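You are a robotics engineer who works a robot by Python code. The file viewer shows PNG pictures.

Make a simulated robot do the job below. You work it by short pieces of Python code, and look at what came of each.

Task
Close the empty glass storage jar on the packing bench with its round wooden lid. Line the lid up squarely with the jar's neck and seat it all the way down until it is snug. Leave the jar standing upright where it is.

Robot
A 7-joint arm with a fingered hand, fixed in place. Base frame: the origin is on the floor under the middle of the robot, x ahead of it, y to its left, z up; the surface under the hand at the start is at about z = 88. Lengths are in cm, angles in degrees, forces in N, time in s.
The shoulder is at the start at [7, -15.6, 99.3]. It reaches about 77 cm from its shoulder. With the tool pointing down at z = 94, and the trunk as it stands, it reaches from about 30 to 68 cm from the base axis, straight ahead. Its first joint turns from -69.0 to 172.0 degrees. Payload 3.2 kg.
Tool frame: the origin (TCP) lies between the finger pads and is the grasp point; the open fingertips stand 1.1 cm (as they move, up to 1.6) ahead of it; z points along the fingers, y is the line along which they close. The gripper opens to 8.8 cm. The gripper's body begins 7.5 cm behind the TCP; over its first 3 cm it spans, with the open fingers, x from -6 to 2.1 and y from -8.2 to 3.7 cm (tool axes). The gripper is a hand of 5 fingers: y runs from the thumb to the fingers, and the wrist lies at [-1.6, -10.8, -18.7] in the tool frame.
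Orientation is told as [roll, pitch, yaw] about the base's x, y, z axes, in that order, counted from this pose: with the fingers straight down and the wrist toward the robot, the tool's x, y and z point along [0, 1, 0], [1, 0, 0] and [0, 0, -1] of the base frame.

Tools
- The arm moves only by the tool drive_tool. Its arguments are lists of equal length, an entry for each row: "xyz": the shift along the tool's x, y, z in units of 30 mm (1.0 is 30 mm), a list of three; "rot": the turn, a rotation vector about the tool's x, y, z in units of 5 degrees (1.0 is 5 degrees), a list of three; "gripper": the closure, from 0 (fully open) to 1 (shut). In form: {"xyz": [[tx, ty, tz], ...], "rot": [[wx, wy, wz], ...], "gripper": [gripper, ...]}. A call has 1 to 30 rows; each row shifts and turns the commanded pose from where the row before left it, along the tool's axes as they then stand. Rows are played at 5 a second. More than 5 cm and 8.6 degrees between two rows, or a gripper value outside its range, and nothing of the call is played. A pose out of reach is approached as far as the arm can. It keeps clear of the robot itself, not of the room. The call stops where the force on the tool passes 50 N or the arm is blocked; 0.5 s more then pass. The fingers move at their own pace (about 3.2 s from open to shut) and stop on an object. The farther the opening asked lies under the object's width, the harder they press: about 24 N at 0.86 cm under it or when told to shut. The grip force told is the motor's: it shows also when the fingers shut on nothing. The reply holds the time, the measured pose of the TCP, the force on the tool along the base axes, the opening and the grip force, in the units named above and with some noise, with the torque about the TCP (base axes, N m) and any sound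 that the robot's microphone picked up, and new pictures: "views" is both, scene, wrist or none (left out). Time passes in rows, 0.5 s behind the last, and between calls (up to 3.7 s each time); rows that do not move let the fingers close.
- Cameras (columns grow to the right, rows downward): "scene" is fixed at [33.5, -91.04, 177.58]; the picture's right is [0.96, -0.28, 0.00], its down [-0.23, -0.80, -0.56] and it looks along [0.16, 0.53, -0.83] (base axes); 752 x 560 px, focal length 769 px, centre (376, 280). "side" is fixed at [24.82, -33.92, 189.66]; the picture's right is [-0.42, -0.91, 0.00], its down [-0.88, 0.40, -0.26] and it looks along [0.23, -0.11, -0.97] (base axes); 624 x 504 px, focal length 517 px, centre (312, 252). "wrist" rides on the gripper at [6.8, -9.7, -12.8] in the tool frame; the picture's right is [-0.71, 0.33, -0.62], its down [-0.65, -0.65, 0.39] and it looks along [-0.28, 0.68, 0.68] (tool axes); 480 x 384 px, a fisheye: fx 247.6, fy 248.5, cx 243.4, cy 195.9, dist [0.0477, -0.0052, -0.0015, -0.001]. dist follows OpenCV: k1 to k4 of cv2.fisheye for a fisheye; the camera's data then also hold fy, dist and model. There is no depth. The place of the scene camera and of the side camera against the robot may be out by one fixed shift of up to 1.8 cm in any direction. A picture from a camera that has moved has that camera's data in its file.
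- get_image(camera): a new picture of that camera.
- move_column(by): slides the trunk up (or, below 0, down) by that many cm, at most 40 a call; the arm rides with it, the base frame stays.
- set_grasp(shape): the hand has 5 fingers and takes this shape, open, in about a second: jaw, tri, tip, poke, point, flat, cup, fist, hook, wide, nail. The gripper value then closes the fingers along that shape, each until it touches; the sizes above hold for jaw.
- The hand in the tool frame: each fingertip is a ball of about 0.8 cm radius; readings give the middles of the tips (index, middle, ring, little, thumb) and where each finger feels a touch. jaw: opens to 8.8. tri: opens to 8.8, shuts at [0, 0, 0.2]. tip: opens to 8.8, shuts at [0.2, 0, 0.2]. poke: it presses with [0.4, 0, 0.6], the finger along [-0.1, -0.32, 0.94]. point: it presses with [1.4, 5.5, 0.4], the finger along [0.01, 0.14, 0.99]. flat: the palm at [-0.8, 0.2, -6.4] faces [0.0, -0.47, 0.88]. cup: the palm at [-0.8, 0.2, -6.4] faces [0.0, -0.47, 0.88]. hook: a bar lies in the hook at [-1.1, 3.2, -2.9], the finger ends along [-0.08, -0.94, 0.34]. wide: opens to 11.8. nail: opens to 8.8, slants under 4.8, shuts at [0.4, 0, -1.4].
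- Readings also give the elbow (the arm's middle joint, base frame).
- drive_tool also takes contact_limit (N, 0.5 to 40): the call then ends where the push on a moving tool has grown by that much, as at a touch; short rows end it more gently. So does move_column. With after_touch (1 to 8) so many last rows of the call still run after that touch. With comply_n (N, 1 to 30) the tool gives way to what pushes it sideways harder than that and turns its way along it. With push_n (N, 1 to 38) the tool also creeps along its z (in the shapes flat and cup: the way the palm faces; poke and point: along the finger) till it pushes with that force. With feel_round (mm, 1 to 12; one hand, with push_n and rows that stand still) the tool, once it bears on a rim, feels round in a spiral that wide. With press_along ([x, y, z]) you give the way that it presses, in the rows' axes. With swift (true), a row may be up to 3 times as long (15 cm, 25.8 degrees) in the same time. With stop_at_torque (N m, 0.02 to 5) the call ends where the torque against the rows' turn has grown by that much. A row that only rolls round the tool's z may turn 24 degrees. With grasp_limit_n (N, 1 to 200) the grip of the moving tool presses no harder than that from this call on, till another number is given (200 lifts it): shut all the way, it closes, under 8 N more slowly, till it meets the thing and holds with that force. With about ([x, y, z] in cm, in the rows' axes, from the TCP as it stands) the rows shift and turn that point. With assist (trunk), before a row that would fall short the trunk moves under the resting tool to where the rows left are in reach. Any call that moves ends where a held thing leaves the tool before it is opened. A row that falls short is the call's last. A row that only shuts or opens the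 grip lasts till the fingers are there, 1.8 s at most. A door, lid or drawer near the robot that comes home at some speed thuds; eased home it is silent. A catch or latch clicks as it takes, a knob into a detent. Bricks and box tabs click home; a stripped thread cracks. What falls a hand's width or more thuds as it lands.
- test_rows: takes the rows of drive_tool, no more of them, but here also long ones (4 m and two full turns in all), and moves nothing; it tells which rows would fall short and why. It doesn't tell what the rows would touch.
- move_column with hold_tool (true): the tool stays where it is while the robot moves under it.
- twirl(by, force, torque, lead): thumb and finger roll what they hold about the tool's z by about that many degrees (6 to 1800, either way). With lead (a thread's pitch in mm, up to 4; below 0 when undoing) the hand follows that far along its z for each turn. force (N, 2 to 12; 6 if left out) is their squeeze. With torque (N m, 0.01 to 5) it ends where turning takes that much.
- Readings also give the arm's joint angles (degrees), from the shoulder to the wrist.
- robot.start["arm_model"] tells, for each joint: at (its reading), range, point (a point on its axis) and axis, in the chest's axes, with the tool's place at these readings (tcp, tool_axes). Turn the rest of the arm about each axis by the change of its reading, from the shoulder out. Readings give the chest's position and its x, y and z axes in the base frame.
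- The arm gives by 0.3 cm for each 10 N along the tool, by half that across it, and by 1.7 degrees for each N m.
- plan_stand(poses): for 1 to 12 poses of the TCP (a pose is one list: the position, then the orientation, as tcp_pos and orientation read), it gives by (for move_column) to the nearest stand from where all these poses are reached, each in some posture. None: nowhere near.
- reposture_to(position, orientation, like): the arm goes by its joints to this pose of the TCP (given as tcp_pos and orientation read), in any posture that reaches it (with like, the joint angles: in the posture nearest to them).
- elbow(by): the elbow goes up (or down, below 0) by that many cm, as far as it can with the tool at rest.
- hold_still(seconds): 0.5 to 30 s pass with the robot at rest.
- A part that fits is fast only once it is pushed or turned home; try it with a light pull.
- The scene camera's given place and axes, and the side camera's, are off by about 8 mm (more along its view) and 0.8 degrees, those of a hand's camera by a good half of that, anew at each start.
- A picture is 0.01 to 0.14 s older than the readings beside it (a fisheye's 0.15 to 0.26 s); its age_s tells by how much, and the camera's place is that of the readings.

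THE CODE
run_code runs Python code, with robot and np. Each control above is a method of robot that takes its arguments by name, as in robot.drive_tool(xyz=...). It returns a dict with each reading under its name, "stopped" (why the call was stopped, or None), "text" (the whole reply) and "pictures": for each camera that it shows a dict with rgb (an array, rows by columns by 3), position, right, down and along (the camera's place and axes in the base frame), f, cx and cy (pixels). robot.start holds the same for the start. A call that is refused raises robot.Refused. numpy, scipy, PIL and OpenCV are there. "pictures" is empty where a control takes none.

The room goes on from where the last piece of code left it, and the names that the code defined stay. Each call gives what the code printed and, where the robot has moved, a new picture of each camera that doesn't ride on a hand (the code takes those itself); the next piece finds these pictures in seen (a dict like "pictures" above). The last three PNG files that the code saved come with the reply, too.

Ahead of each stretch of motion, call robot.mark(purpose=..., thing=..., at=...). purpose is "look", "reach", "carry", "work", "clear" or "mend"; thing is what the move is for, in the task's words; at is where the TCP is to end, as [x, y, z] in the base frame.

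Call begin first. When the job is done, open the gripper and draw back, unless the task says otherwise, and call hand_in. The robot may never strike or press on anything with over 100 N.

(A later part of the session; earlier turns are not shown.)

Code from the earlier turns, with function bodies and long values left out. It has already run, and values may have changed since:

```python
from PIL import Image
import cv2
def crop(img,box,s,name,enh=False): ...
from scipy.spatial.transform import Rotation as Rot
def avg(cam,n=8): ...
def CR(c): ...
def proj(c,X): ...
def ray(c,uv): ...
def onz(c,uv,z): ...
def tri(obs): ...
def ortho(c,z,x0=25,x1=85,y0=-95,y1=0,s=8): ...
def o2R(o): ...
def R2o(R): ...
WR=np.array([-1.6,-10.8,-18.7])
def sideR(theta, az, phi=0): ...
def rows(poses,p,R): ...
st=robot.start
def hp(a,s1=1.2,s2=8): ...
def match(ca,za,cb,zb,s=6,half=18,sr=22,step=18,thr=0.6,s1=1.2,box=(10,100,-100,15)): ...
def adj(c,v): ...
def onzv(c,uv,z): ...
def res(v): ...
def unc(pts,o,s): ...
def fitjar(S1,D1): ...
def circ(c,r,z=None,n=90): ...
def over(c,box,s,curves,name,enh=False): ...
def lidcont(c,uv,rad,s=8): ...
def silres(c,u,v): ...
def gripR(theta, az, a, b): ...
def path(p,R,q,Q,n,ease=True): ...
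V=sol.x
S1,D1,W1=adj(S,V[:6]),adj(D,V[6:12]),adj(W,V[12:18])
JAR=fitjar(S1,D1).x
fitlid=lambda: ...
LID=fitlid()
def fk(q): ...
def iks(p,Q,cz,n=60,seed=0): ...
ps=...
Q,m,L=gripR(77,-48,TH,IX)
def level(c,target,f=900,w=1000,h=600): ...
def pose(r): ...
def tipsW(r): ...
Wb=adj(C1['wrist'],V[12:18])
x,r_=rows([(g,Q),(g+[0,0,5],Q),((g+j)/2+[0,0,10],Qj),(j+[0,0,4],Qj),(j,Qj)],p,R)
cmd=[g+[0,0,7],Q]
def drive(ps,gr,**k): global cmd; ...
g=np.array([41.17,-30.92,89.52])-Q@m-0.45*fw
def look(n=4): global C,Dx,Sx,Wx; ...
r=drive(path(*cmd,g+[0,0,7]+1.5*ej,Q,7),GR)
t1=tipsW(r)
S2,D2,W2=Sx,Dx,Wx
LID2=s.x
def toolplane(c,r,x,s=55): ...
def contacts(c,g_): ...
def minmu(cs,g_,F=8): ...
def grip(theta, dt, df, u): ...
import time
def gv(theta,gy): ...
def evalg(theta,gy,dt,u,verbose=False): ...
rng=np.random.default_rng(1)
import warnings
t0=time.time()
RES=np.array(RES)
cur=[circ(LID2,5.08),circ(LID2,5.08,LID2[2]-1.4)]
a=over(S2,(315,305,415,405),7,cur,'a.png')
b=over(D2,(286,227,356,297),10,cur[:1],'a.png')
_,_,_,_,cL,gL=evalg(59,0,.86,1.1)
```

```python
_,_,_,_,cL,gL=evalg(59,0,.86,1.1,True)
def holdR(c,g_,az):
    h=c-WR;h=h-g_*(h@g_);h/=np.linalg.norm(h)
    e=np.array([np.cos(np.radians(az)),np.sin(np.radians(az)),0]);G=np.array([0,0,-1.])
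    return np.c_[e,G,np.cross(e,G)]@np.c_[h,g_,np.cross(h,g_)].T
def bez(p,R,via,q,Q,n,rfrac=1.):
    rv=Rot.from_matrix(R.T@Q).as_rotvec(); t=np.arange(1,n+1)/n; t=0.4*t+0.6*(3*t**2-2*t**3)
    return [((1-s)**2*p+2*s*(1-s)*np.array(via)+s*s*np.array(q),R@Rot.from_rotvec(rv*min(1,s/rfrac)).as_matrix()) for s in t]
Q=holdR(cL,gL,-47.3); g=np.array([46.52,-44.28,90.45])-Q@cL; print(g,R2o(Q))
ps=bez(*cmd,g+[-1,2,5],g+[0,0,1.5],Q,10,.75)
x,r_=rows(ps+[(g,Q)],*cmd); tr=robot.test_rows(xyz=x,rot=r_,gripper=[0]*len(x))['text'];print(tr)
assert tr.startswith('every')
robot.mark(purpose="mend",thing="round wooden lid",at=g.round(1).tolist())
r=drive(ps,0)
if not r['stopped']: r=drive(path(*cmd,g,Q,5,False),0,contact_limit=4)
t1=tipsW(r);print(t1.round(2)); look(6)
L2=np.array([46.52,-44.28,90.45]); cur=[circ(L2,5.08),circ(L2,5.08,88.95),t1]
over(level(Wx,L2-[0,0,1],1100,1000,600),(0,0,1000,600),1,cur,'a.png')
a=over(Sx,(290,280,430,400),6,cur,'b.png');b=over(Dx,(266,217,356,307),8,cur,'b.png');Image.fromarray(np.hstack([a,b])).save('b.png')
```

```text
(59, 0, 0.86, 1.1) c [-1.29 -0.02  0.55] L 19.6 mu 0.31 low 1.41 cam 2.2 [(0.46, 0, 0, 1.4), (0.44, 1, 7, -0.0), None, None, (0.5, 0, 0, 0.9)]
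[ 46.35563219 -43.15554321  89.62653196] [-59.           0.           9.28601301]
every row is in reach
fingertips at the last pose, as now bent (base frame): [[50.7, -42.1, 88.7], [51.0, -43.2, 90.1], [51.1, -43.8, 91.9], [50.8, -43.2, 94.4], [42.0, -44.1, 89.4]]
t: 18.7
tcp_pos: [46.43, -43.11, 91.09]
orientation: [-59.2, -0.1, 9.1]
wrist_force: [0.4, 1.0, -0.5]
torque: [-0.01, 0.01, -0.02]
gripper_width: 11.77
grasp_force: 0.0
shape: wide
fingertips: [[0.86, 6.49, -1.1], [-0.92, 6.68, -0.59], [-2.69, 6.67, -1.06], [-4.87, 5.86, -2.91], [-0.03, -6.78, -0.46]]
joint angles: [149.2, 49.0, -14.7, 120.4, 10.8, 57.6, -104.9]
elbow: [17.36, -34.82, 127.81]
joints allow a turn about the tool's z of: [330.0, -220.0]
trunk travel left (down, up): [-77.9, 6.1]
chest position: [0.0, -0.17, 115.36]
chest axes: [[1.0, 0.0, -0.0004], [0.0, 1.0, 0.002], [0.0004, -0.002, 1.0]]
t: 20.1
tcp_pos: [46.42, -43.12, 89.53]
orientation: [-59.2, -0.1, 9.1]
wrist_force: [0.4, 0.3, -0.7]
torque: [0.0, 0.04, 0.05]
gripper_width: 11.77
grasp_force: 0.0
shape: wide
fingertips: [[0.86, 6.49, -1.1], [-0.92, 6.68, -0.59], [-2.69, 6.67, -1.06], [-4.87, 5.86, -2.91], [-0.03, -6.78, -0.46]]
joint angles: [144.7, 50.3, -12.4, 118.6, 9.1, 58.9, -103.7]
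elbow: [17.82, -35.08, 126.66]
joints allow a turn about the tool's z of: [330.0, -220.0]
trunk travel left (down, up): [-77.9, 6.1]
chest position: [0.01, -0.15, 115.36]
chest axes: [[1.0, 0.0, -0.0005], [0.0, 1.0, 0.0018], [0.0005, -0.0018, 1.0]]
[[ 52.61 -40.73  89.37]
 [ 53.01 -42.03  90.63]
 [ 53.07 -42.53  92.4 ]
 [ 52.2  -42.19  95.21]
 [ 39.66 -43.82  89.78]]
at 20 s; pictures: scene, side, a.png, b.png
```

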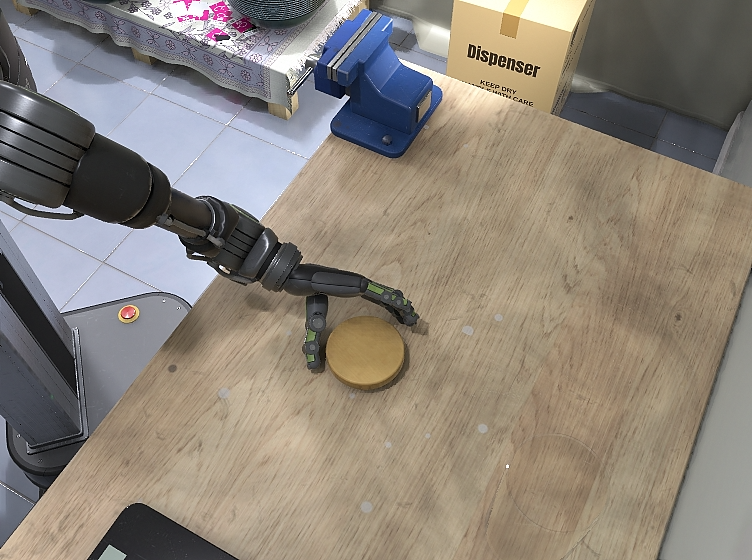

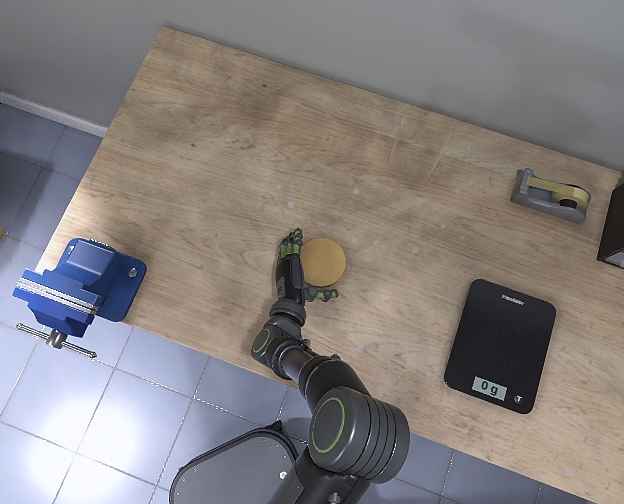

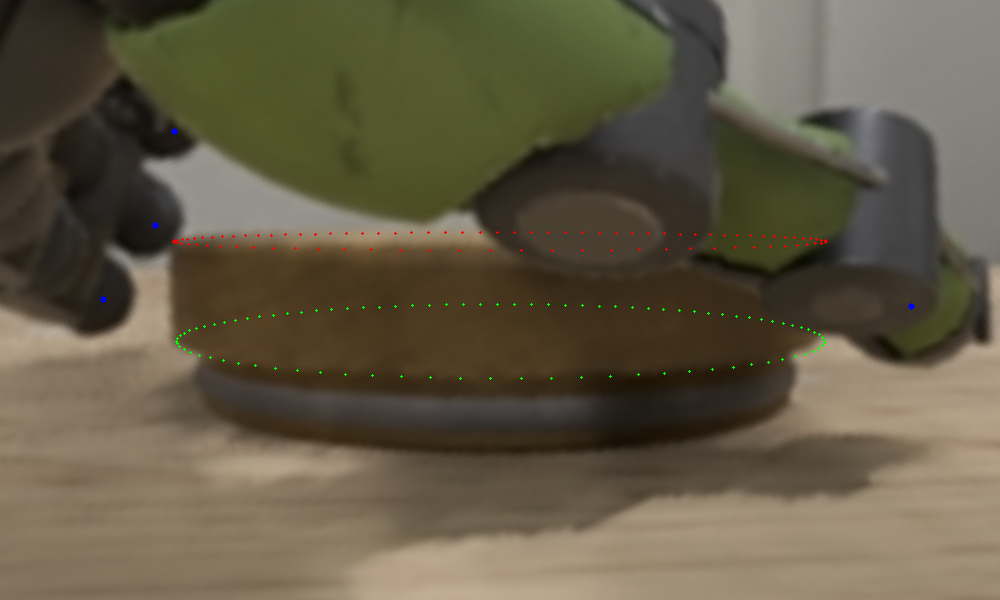

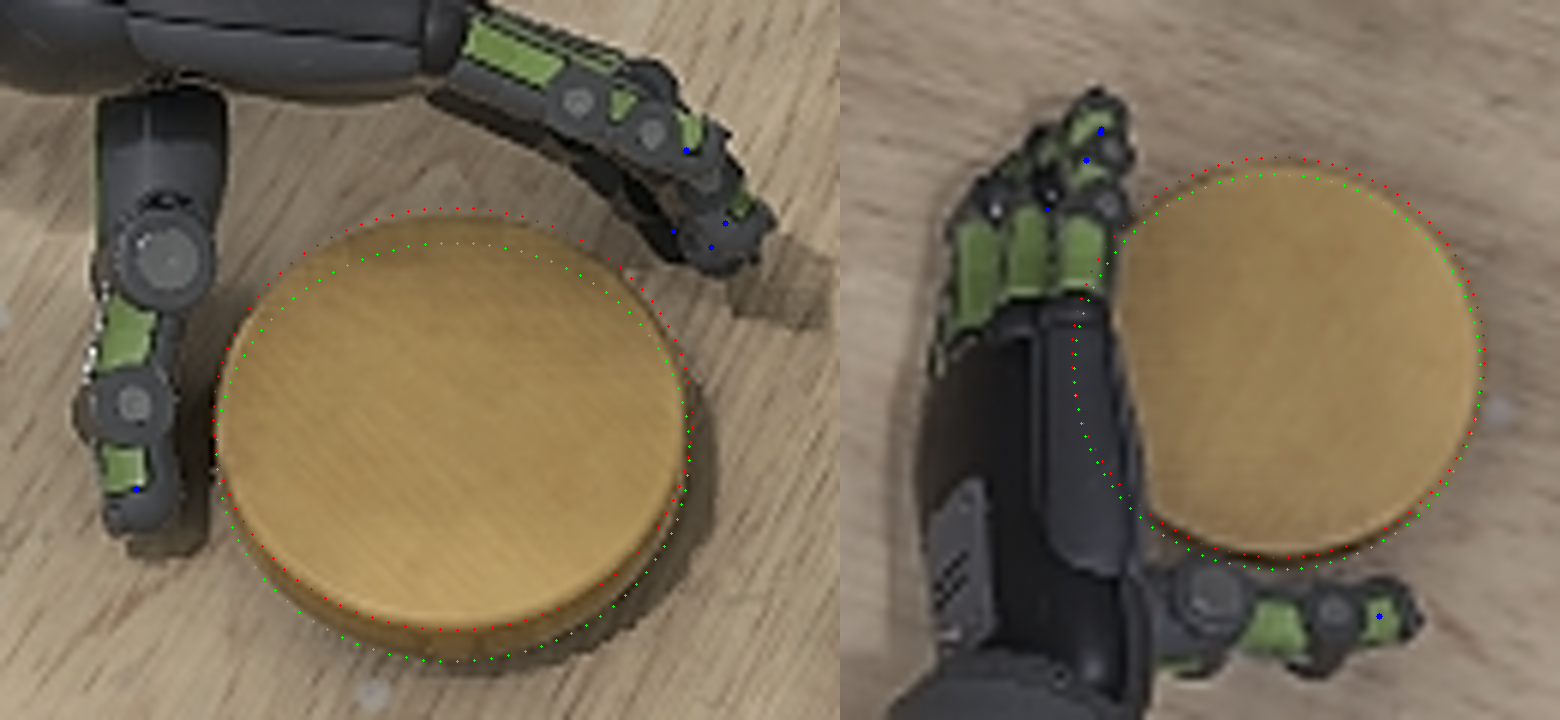

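```python
GR=0.36
r=drive([tuple(cmd)]*6,GR,grasp_limit_n=10); t1=tipsW(r);print(t1.round(2)); look(6); rg=r; Cg=dict(C)
p,R=pose(r); print([ (R@np.array(t)+p).round(2) if isinstance(t,(list,np.ndarray)) else None for t in r['touch']] if isinstance(r.get('touch'),list) else r.get('touch'))
cur=[circ(L2,5.08),circ(L2,5.08,88.95),t1]
over(level(Wx,L2-[0,0,1],1100,1000,600),(0,0,1000,600),1,cur,'a.png')
a=over(Sx,(290,280,430,400),6,cur,'b.png');b=over(Dx,(266,217,356,307),8,cur,'b.png');Image.fromarray(np.hstack([a,b])).save('b.png')
```

```text
t: 22.3
tcp_pos: [46.4, -43.08, 89.58]
orientation: [-59.2, 0.0, 9.0]
wrist_force: [-0.2, 2.1, 0.4]
mean force: [-0.21, 0.0, 0.34]
torque: [0.0, 0.04, 0.01]
gripper_width: 8.82
grasp_force: 10.3
shape: wide
fingertips: [[0.89, 4.75, -0.06], [-0.9, 4.96, 0.32], [-2.67, 4.04, -0.07], [-4.43, 3.76, -1.63], [-0.02, -5.72, 0.08]]
touch: [[0.82, 3.87, -0.91], [-0.96, 4.43, 0.4], -, -, [-0.13, -5.18, 0.24]]
joint angles: [144.8, 50.2, -12.4, 118.6, 9.3, 58.8, -103.8]
elbow: [17.82, -35.08, 126.66]
joints allow a turn about the tool's z of: [330.0, -220.0]
trunk travel left (down, up): [-77.9, 6.1]
chest position: [-0.02, -0.12, 115.36]
chest axes: [[1.0, 0.0, -0.0003], [0.0, 1.0, 0.0015], [0.0003, -0.0015, 1.0]]
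[[ 51.01 -41.84  88.85]
 [ 51.41 -43.03  90.19]
 [ 50.59 -43.74  91.91]
 [ 50.25 -43.35  94.22]
 [ 40.76 -44.05  89.56]]
[array([ 50.03, -41.29,  89.34]), array([ 50.91, -43.21,  90.2 ]), None, None, array([ 41.33, -44.16,  89.57])]
at 22 s; pictures: scene, side, a.png, b.png
```

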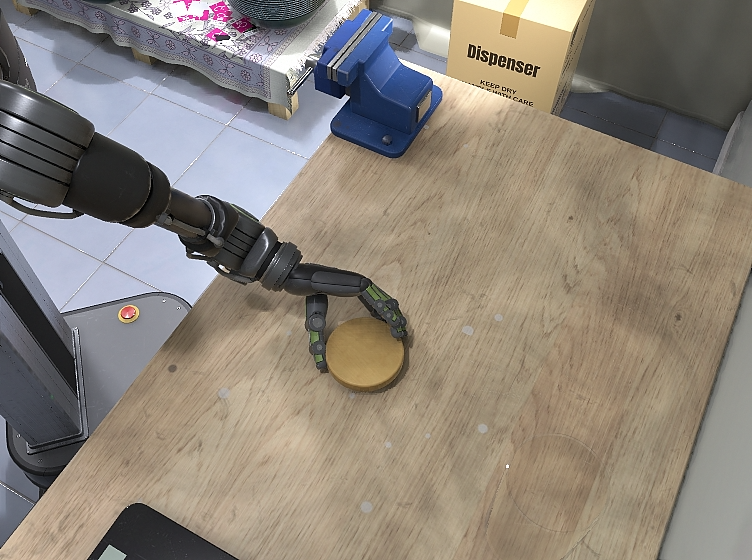

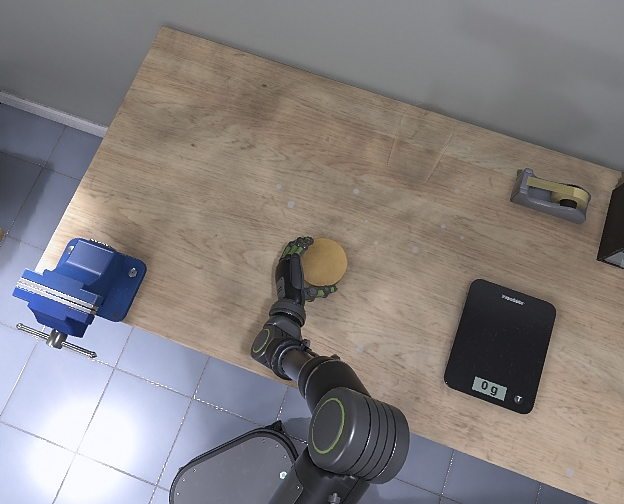

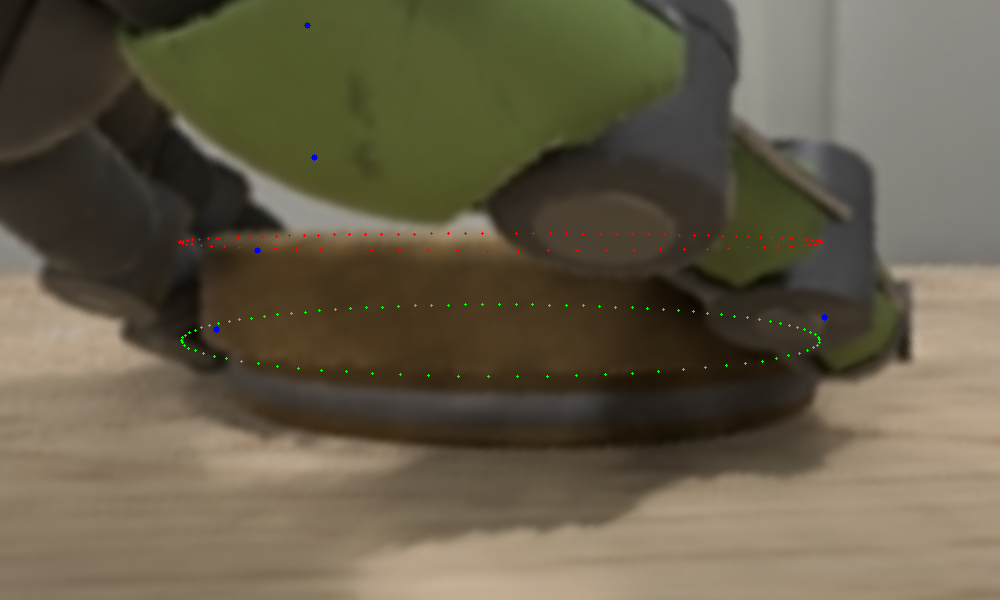

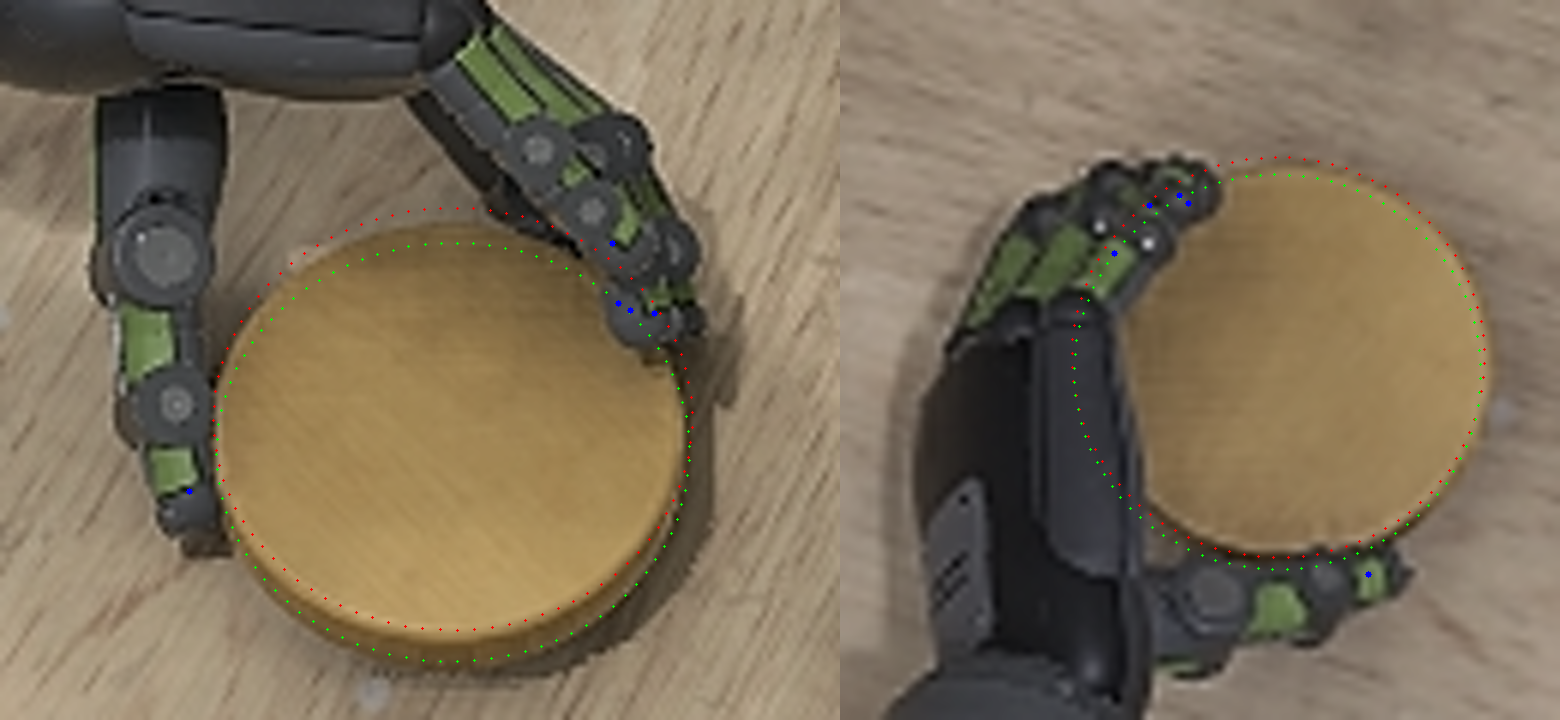

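```python
robot.mark(purpose="carry",thing="round wooden lid",at=(np.r_[JAR[:2],106.3]-Q@cL).round(1).tolist())
r=drive(path(*cmd,g+[0,0,1.2],Q,4),GR); t1=tipsW(r); look(6)
def intool(c,r):
    # wrist picture with the nominal camera place in the tool frame, corrected
    p,R=pose(st); w=dict(c); w['position']=R.T@(W1['position']-p)
    for k in ('right','down','along'): w[k]=R.T@W1[k]
    w['position']=Q@w['position']
    for k in ('right','down','along'): w[k]=Q@w[k]
    return w
a=level(intool(Cg['wrist'],rg),Q@cL-[0,0,1],1100,1000,450)['rgb'];b=level(intool(C['wrist'],r),Q@cL-[0,0,1],1100,1000,450)['rgb']
Image.fromarray(np.vstack([a,b]).astype(np.uint8)).save('a.png')
```

```text
t: 23.4
tcp_pos: [46.52, -43.09, 90.82]
orientation: [-59.0, 0.1, 9.2]
wrist_force: [0.4, 0.2, -0.1]
torque: [0.02, 0.02, 0.02]
gripper_width: 8.82
grasp_force: 10.4
shape: wide
fingertips: [[0.89, 4.75, -0.06], [-0.9, 4.96, 0.32], [-2.67, 4.04, -0.07], [-4.43, 3.76, -1.63], [0.13, -5.61, 0.06]]
touch: [[0.77, 3.79, -0.93], [-1.01, 4.47, 0.39], -, -, [0.01, -5.09, 0.2]]
joint angles: [148.0, 48.8, -14.1, 120.0, 10.6, 57.8, -104.1]
elbow: [17.85, -34.58, 127.56]
joints allow a turn about the tool's z of: [330.0, -220.0]
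trunk travel left (down, up): [-77.9, 6.1]
chest position: [0.01, -0.14, 115.36]
chest axes: [[1.0, 0.0, -0.0005], [0.0, 1.0, 0.0018], [0.0005, -0.0018, 1.0]]
at 23 s; pictures: scene, side, a.png
```

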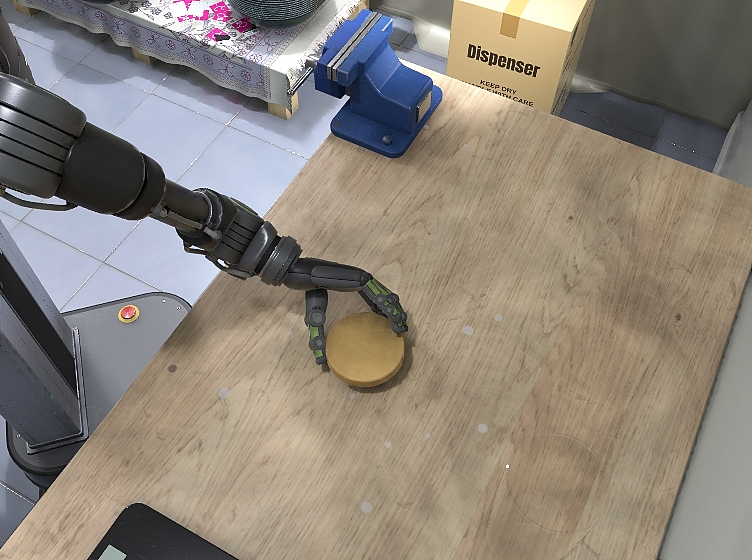

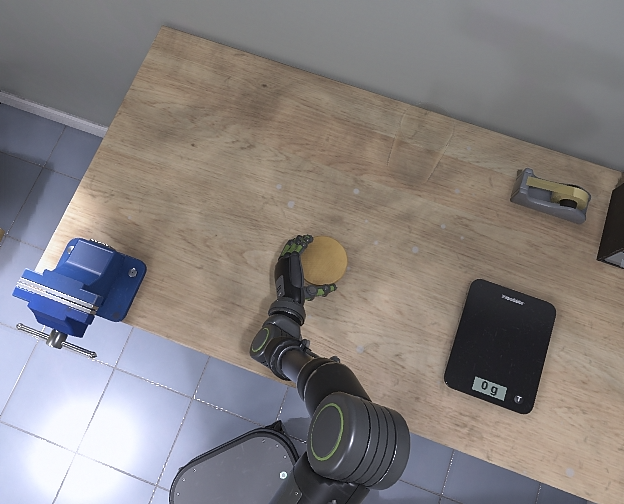

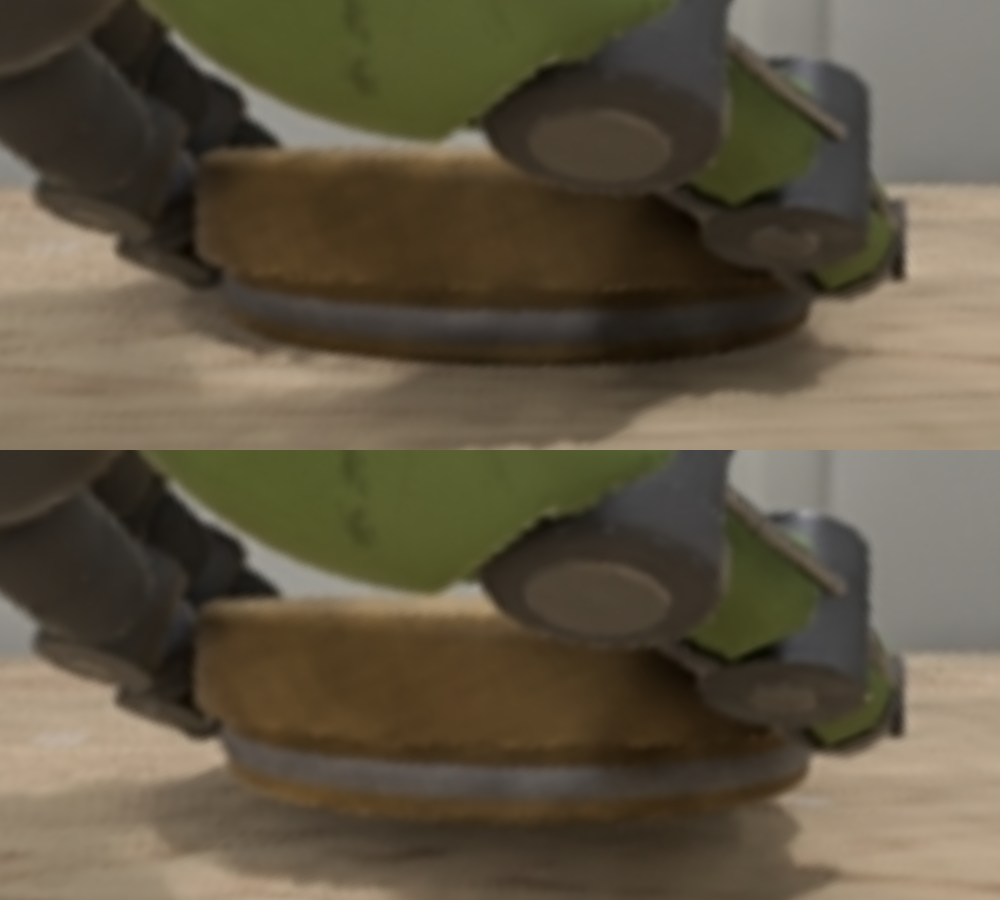

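```python
Cl=dict(C)
p,R=pose(rg); cH=R.T@(np.array([46.42,-44.55,90.36])-p); print(cH)
SH2=np.array([7.03,-15.55,115.35])
azj=np.degrees(np.arctan2(JAR[1]-SH2[1],JAR[0]-SH2[0])); ej=np.array([np.cos(np.radians(azj)),np.sin(np.radians(azj)),0]); ax=np.cross(ej,[0,0,1.])
def jarpose(beta,top,xy=None):
    Qj=Rot.from_rotvec(ax*beta,degrees=True).as_matrix()@holdR(cH,gL,azj)
    q=np.r_[JAR[:2] if xy is None else xy,top-2]-Qj@(cH+2*gL); return q,Qj
for b_ in (0,1,2,3,4):
    q,Qj=jarpose(b_,106.8); print(b_,np.linalg.norm(q+Qj@WR-SH2).round(2))
q,Qj=jarpose(1.5,108.7,JAR[:2]-ej[:2]*.3)
ps=bez(*cmd,cmd[0]+ej*4+[0,0,21.5],q,Qj,22)
for a,A in ps[8:]: c_=a+A@(cH+2.4*gL); print(np.linalg.norm(c_[:2]-JAR[:2]).round(1),c_[2].round(1),end=' | ')
x,r_=rows(ps,*cmd); tr=robot.test_rows(xyz=x,rot=r_,gripper=[GR]*len(x))['text'];print(tr)
```

```text
[-1.41502673 -0.2102049   0.85041946]
0 55.61
1 55.39
2 55.18
3 54.98
4 54.78
22.8 101.9 | 21.4 103.1 | 19.7 104.2 | 18.0 105.2 | 16.1 105.9 | 14.1 106.4 | 12.1 106.8 | 10.1 107.0 | 8.1 107.1 | 6.1 107.0 | 4.3 106.9 | 2.7 106.7 | 1.3 106.5 | 0.3 106.3 | every row is in reach
fingertips at the last pose, as now bent (base frame): [[62.5, -67.8, 107.2], [62.9, -68.9, 108.6], [62.1, -69.7, 110.3], [61.7, -69.2, 112.5], [52.3, -70.2, 107.7]]
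at 23 s; pictures: scene, side
```

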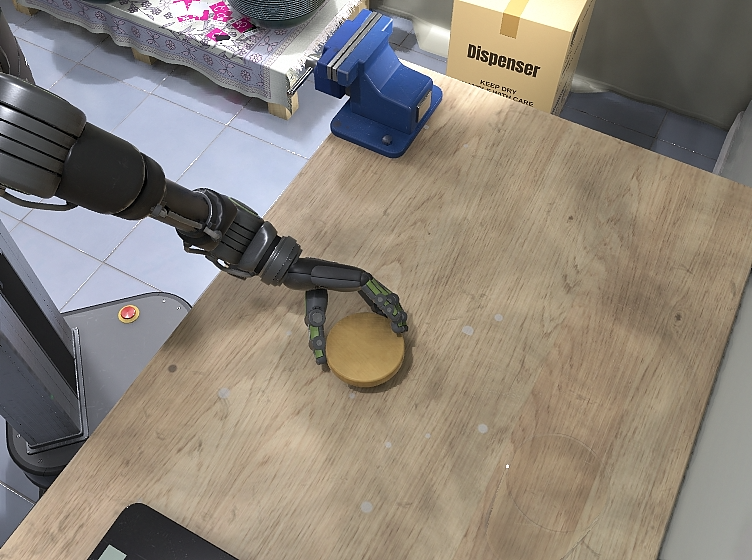

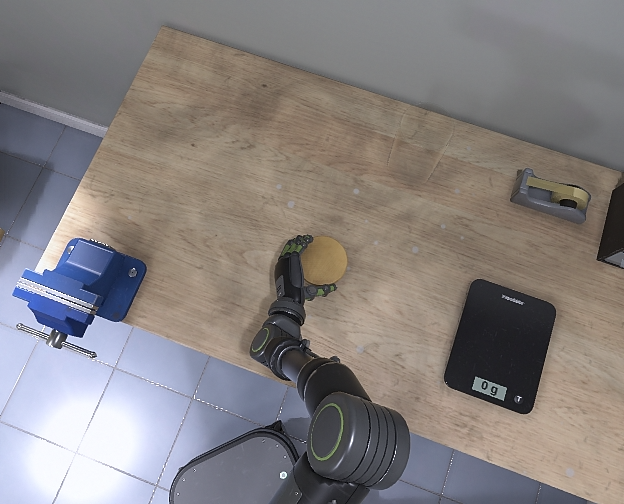

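```python
q,Qj=jarpose(1.5,108.7,JAR[:2]-ej[:2]*.5)
ps=bez(*cmd,cmd[0]+ej*4+[0,0,22],q,Qj,23)
ps=ps[:-2]+[(ps[-3][0]+(q-ps[-3][0])*s,Qj) for s in (.42,.72,.91,1)]
robot.mark(purpose="carry",thing="round wooden lid",at=(q-[0,0,2]).round(1).tolist())
r=drive(ps,GR); look(8); rh=r; Ch=dict(C); p,R=pose(r); print(q,p+R@cH)
a=level(intool(Cl['wrist'],rg),Q@cL-[0,0,1],1100,1000,450)['rgb'];b=level(intool(C['wrist'],r),Q@cL-[0,0,1],1100,1000,450)['rgb']
Image.fromarray(np.vstack([a,b]).astype(np.uint8)).save('a.png')
cur=[circ(JAR,JAR[3]),circ(p+R@cH,5.08)]
over(level(Wx,JAR[:3],1100,1000,800),(0,0,1000,800),1,cur,'b.png')
a=over(Sx,(480,400,640,560),5,cur,'c.png');b=over(Dx,(380,75,480,175),8,cur,'c.png');Image.fromarray(np.hstack([a,b])).save('c.png')
```

```text
t: 29.3
tcp_pos: [57.76, -68.82, 107.85]
orientation: [-60.2, -0.8, 10.1]
wrist_force: [0.4, 0.0, -1.0]
torque: [0.05, 0.02, -0.02]
gripper_width: 9.03
grasp_force: 9.9
shape: wide
fingertips: [[0.99, 4.73, 0.0], [-0.9, 4.96, 0.32], [-2.67, 4.04, -0.07], [-4.43, 3.76, -1.63], [0.02, -5.71, 0.0]]
touch: [[0.6, 4.19, -0.05], [-0.9, 4.56, 0.26], -, -, [-0.17, -5.13, 0.24]]
joint angles: [119.9, 45.9, -12.1, 31.2, 13.6, -13.6, -95.6]
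elbow: [23.09, -33.87, 121.45]
joints allow a turn about the tool's z of: [80.0, 0.0]
trunk travel left (down, up): [-77.9, 6.1]
chest position: [0.03, -0.2, 115.32]
chest axes: [[1.0, 0.0, -0.0007], [0.0, 1.0, 0.0022], [0.0007, -0.0022, 1.0]]
[ 57.74506355 -69.00922477 107.89540983] [ 57.79474146 -70.27769318 108.65226157]
at 29 s; pictures: scene, side, a.png, b.png, c.png
```

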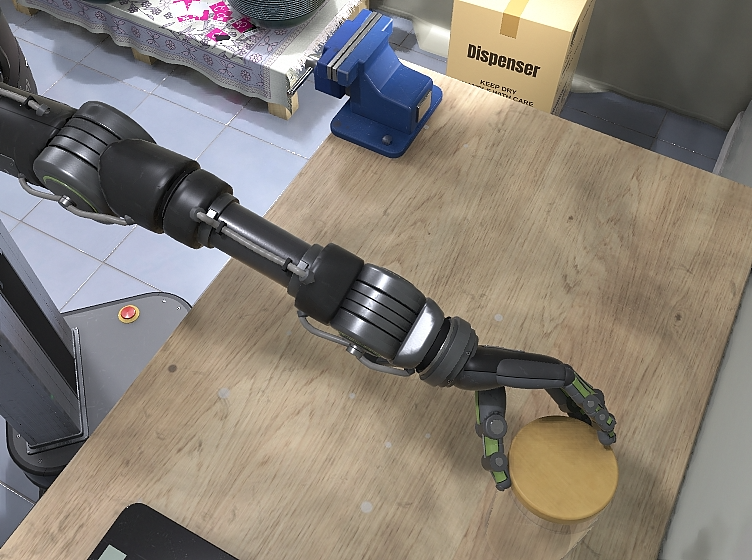

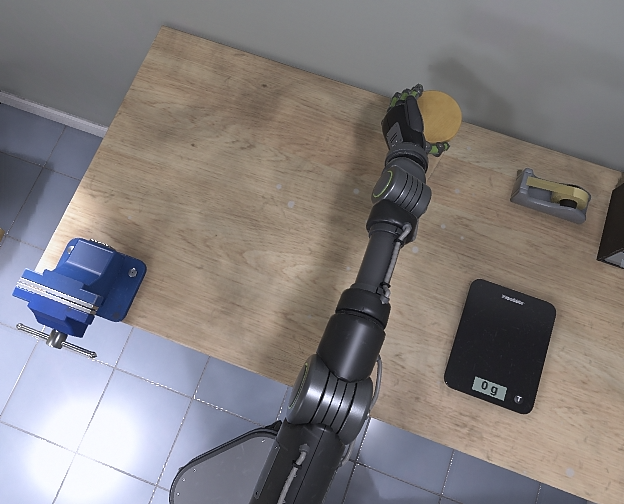

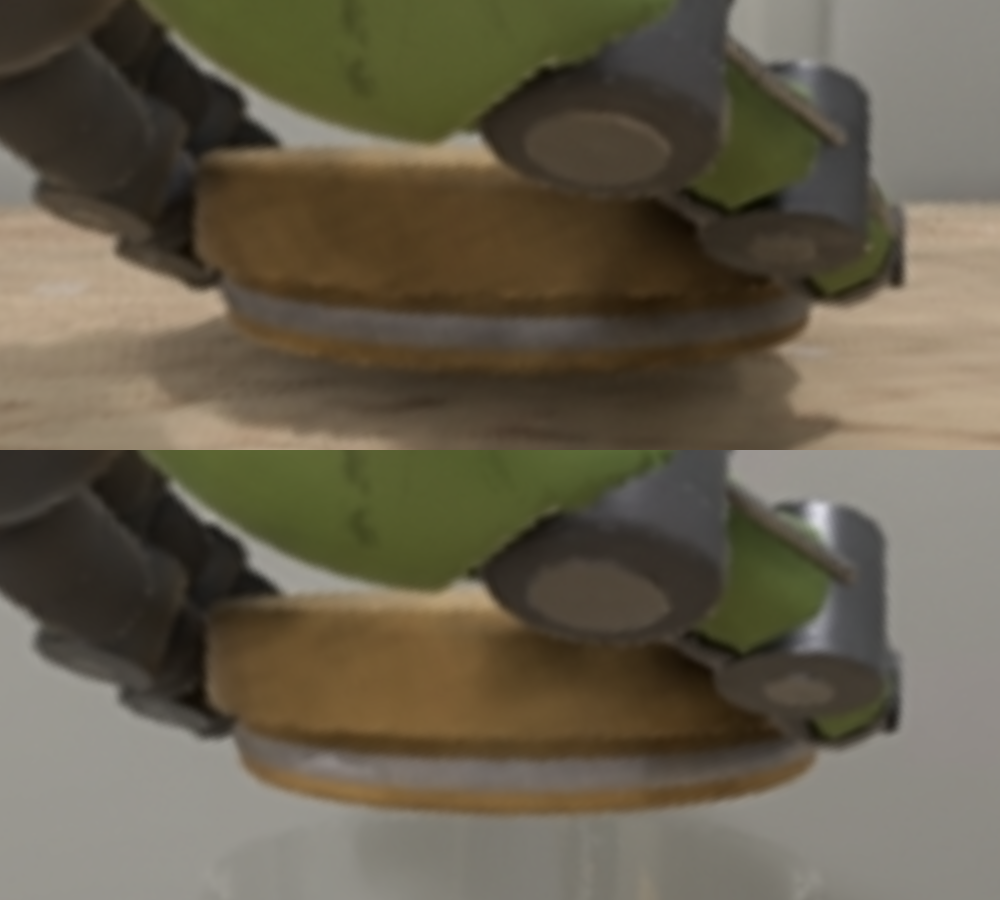

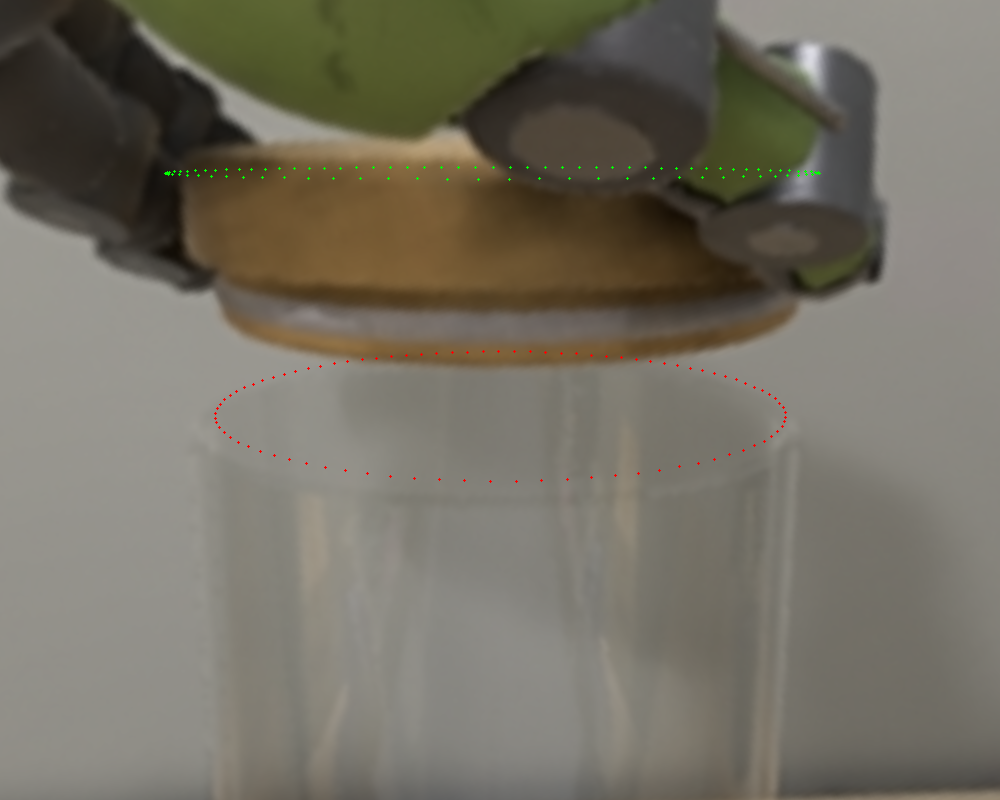

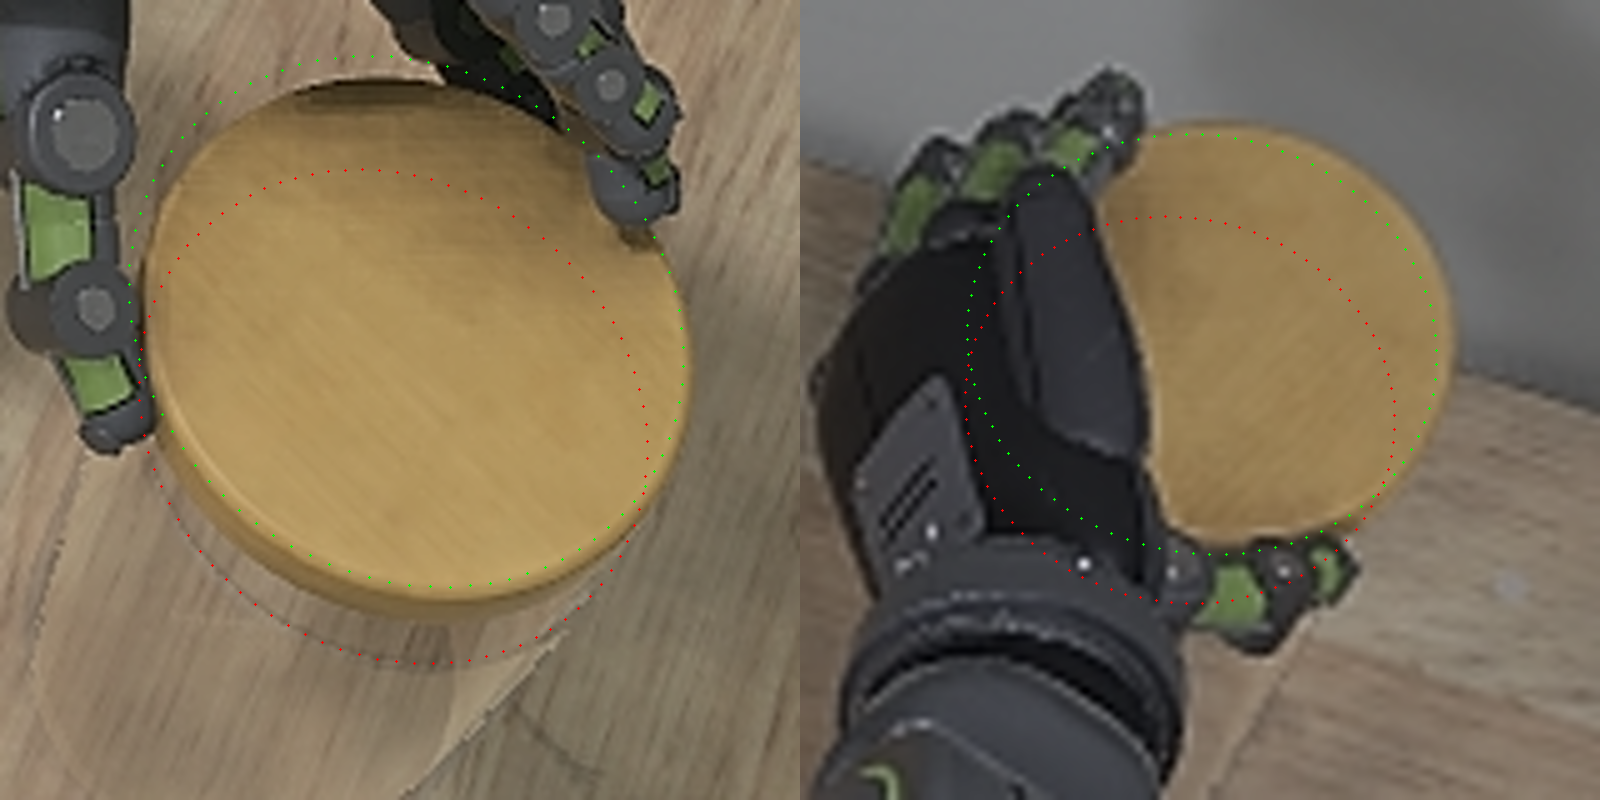

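```python
def grid(a,step=50):
    a=np.ascontiguousarray(a.astype(np.uint8))
    for x in range(0,a.shape[1],step):
        for y in range(0,a.shape[0],step): cv2.circle(a,(x,y),1,(255,0,0),-1)
    return a
def enh(a,sig=40,k=4):
    b=cv2.GaussianBlur(a,(0,0),sig); return np.clip(128+k*(a-b),0,255)
l0=level(S1,JAR[:3],5000,900,1000);l1=level(Sx,JAR[:3],5000,900,1000);l2=level(S2,JAR[:3],5000,900,1000)
print(np.linalg.norm(JAR[:3]-S1['position'])/5000)
Image.fromarray(np.hstack([grid(enh((l0['rgb']+l2['rgb'])/2,k=5)),grid(enh(l1['rgb'],60,2.5))])).save('a.png')
lw=level(Wx,[JAR[0],JAR[1],Wx['position'][2]],1200,1000,1600); lw2=lw['rgb'][650:1500]
Image.fromarray(grid(np.clip((lw2-60)*2.4,0,255))).save('b.png'); print(Wx['position'],np.linalg.norm(JAR[:2]-Wx['position'][:2]))
```

```text
0.01570191449983661
[ 45.77894534 -56.6544225  108.9582975 ] 18.852463335452313
at 29 s; pictures: a.png, b.png
```

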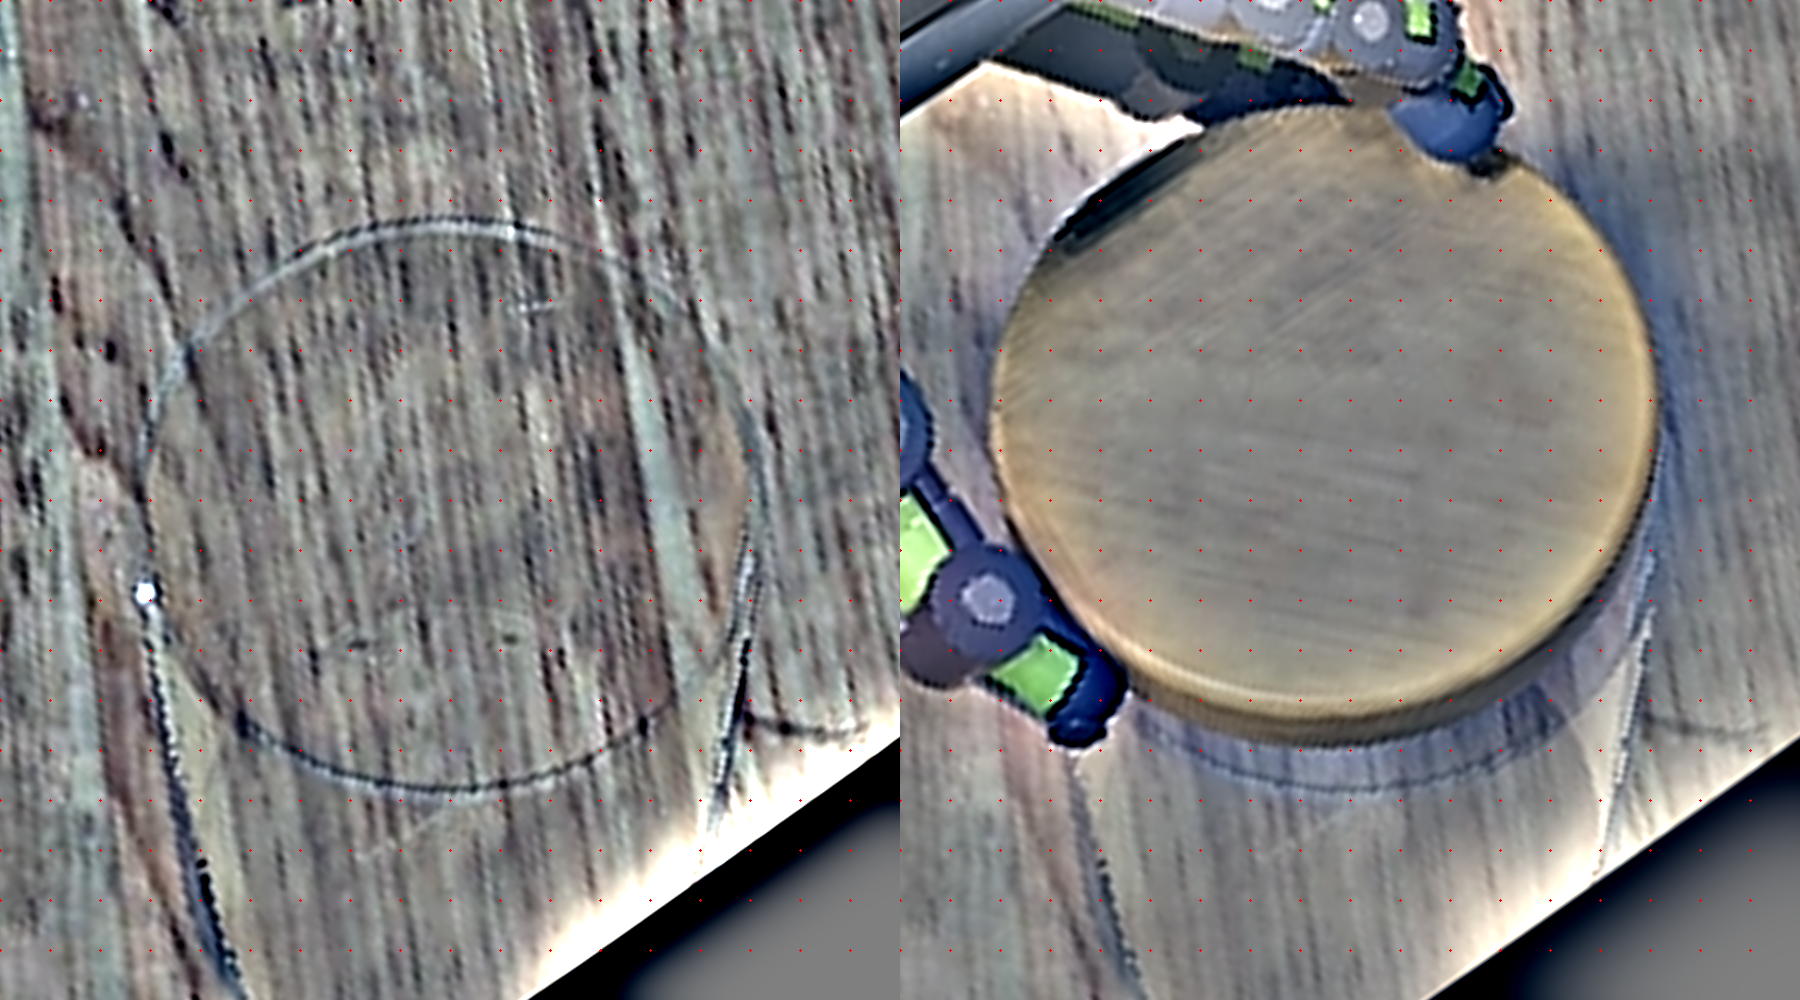

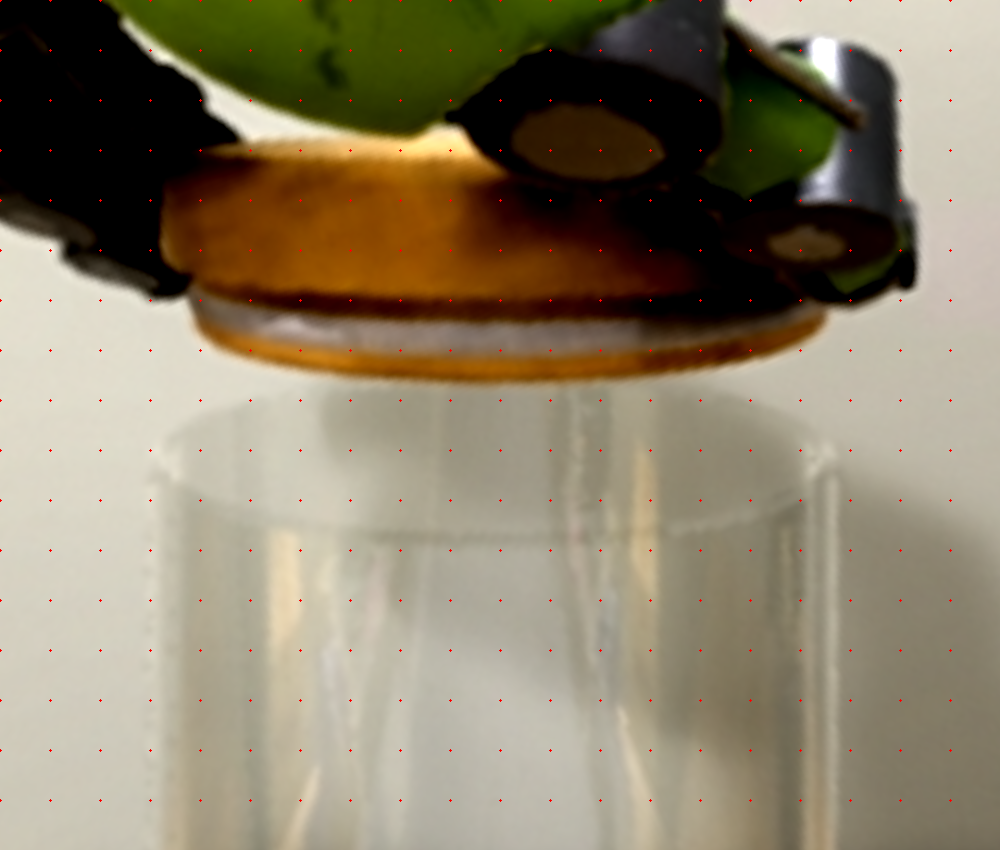

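```python
left=np.cross([0,0,1.],ej); cP=cH+2.1*gL
def rel(d,beta=0,roll=0):
    Qn=Rot.from_rotvec(ax*beta+ej*roll,degrees=True).as_matrix()@cmd[1]
    return cmd[0]+cmd[1]@cP+np.array(d)-Qn@cP,Qn
q,Qn=rel(ej*.36+left*.17+[0,0,-1.45],-1.2)
ps=path(*cmd,q,Qn,5);x,r_=rows(ps,*cmd); tr=robot.test_rows(xyz=x,rot=r_,gripper=[GR]*len(x))['text'];print(tr);assert tr.startswith('every')
r=drive(ps,GR)
def show():
    look(8)
    l1=level(Sx,JAR[:3],5000,900,1000);l3=level(Dx,JAR[:3],5000,900,1000)
    Image.fromarray(np.hstack([grid(enh(l1['rgb'],60,2.5)),grid(enh(l3['rgb'],60,2.5))])).save('a.png')
    lw=level(Wx,[JAR[0],JAR[1],Wx['position'][2]],1200,1000,1600); lw2=lw['rgb'][650:1500]
    Image.fromarray(grid(np.clip((lw2-35)*2.0,0,255))).save('b.png'); print(Wx['position'],np.linalg.norm(JAR[:2]-Wx['position'][:2]))
show()
```

```text
every row is in reach
fingertips at the last pose, as now bent (base frame): [[62.7, -67.9, 105.7], [63.2, -69.0, 107.1], [62.3, -69.8, 108.8], [62.0, -69.3, 111.1], [52.5, -70.2, 106.4]]
t: 30.7
tcp_pos: [58.09, -69.25, 106.44]
orientation: [-59.1, -0.2, 10.0]
wrist_force: [0.0, -0.1, -0.7]
torque: [0.0, -0.03, -0.01]
gripper_width: 9.03
grasp_force: 9.9
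shape: wide
fingertips: [[0.99, 4.73, 0.0], [-0.9, 4.96, 0.32], [-2.67, 4.04, -0.07], [-4.43, 3.76, -1.63], [0.02, -5.71, 0.0]]
touch: [[0.56, 4.15, 0.06], [-0.91, 4.45, 0.38], -, -, [-0.15, -5.17, 0.19]]
joint angles: [109.3, 46.3, -8.3, 19.9, 15.7, -18.6, -93.5]
elbow: [23.47, -33.87, 118.12]
joints allow a turn about the tool's z of: [80.0, 0.0]
trunk travel left (down, up): [-77.9, 6.1]
chest position: [0.1, -0.24, 115.45]
chest axes: [[1.0, 0.0, -0.0011], [0.0, 1.0, 0.0025], [0.0011, -0.0025, 1.0]]
[ 46.22585375 -56.99606761 107.73142457] 18.301668183710422
at 31 s; pictures: scene, side, a.png, b.png
```

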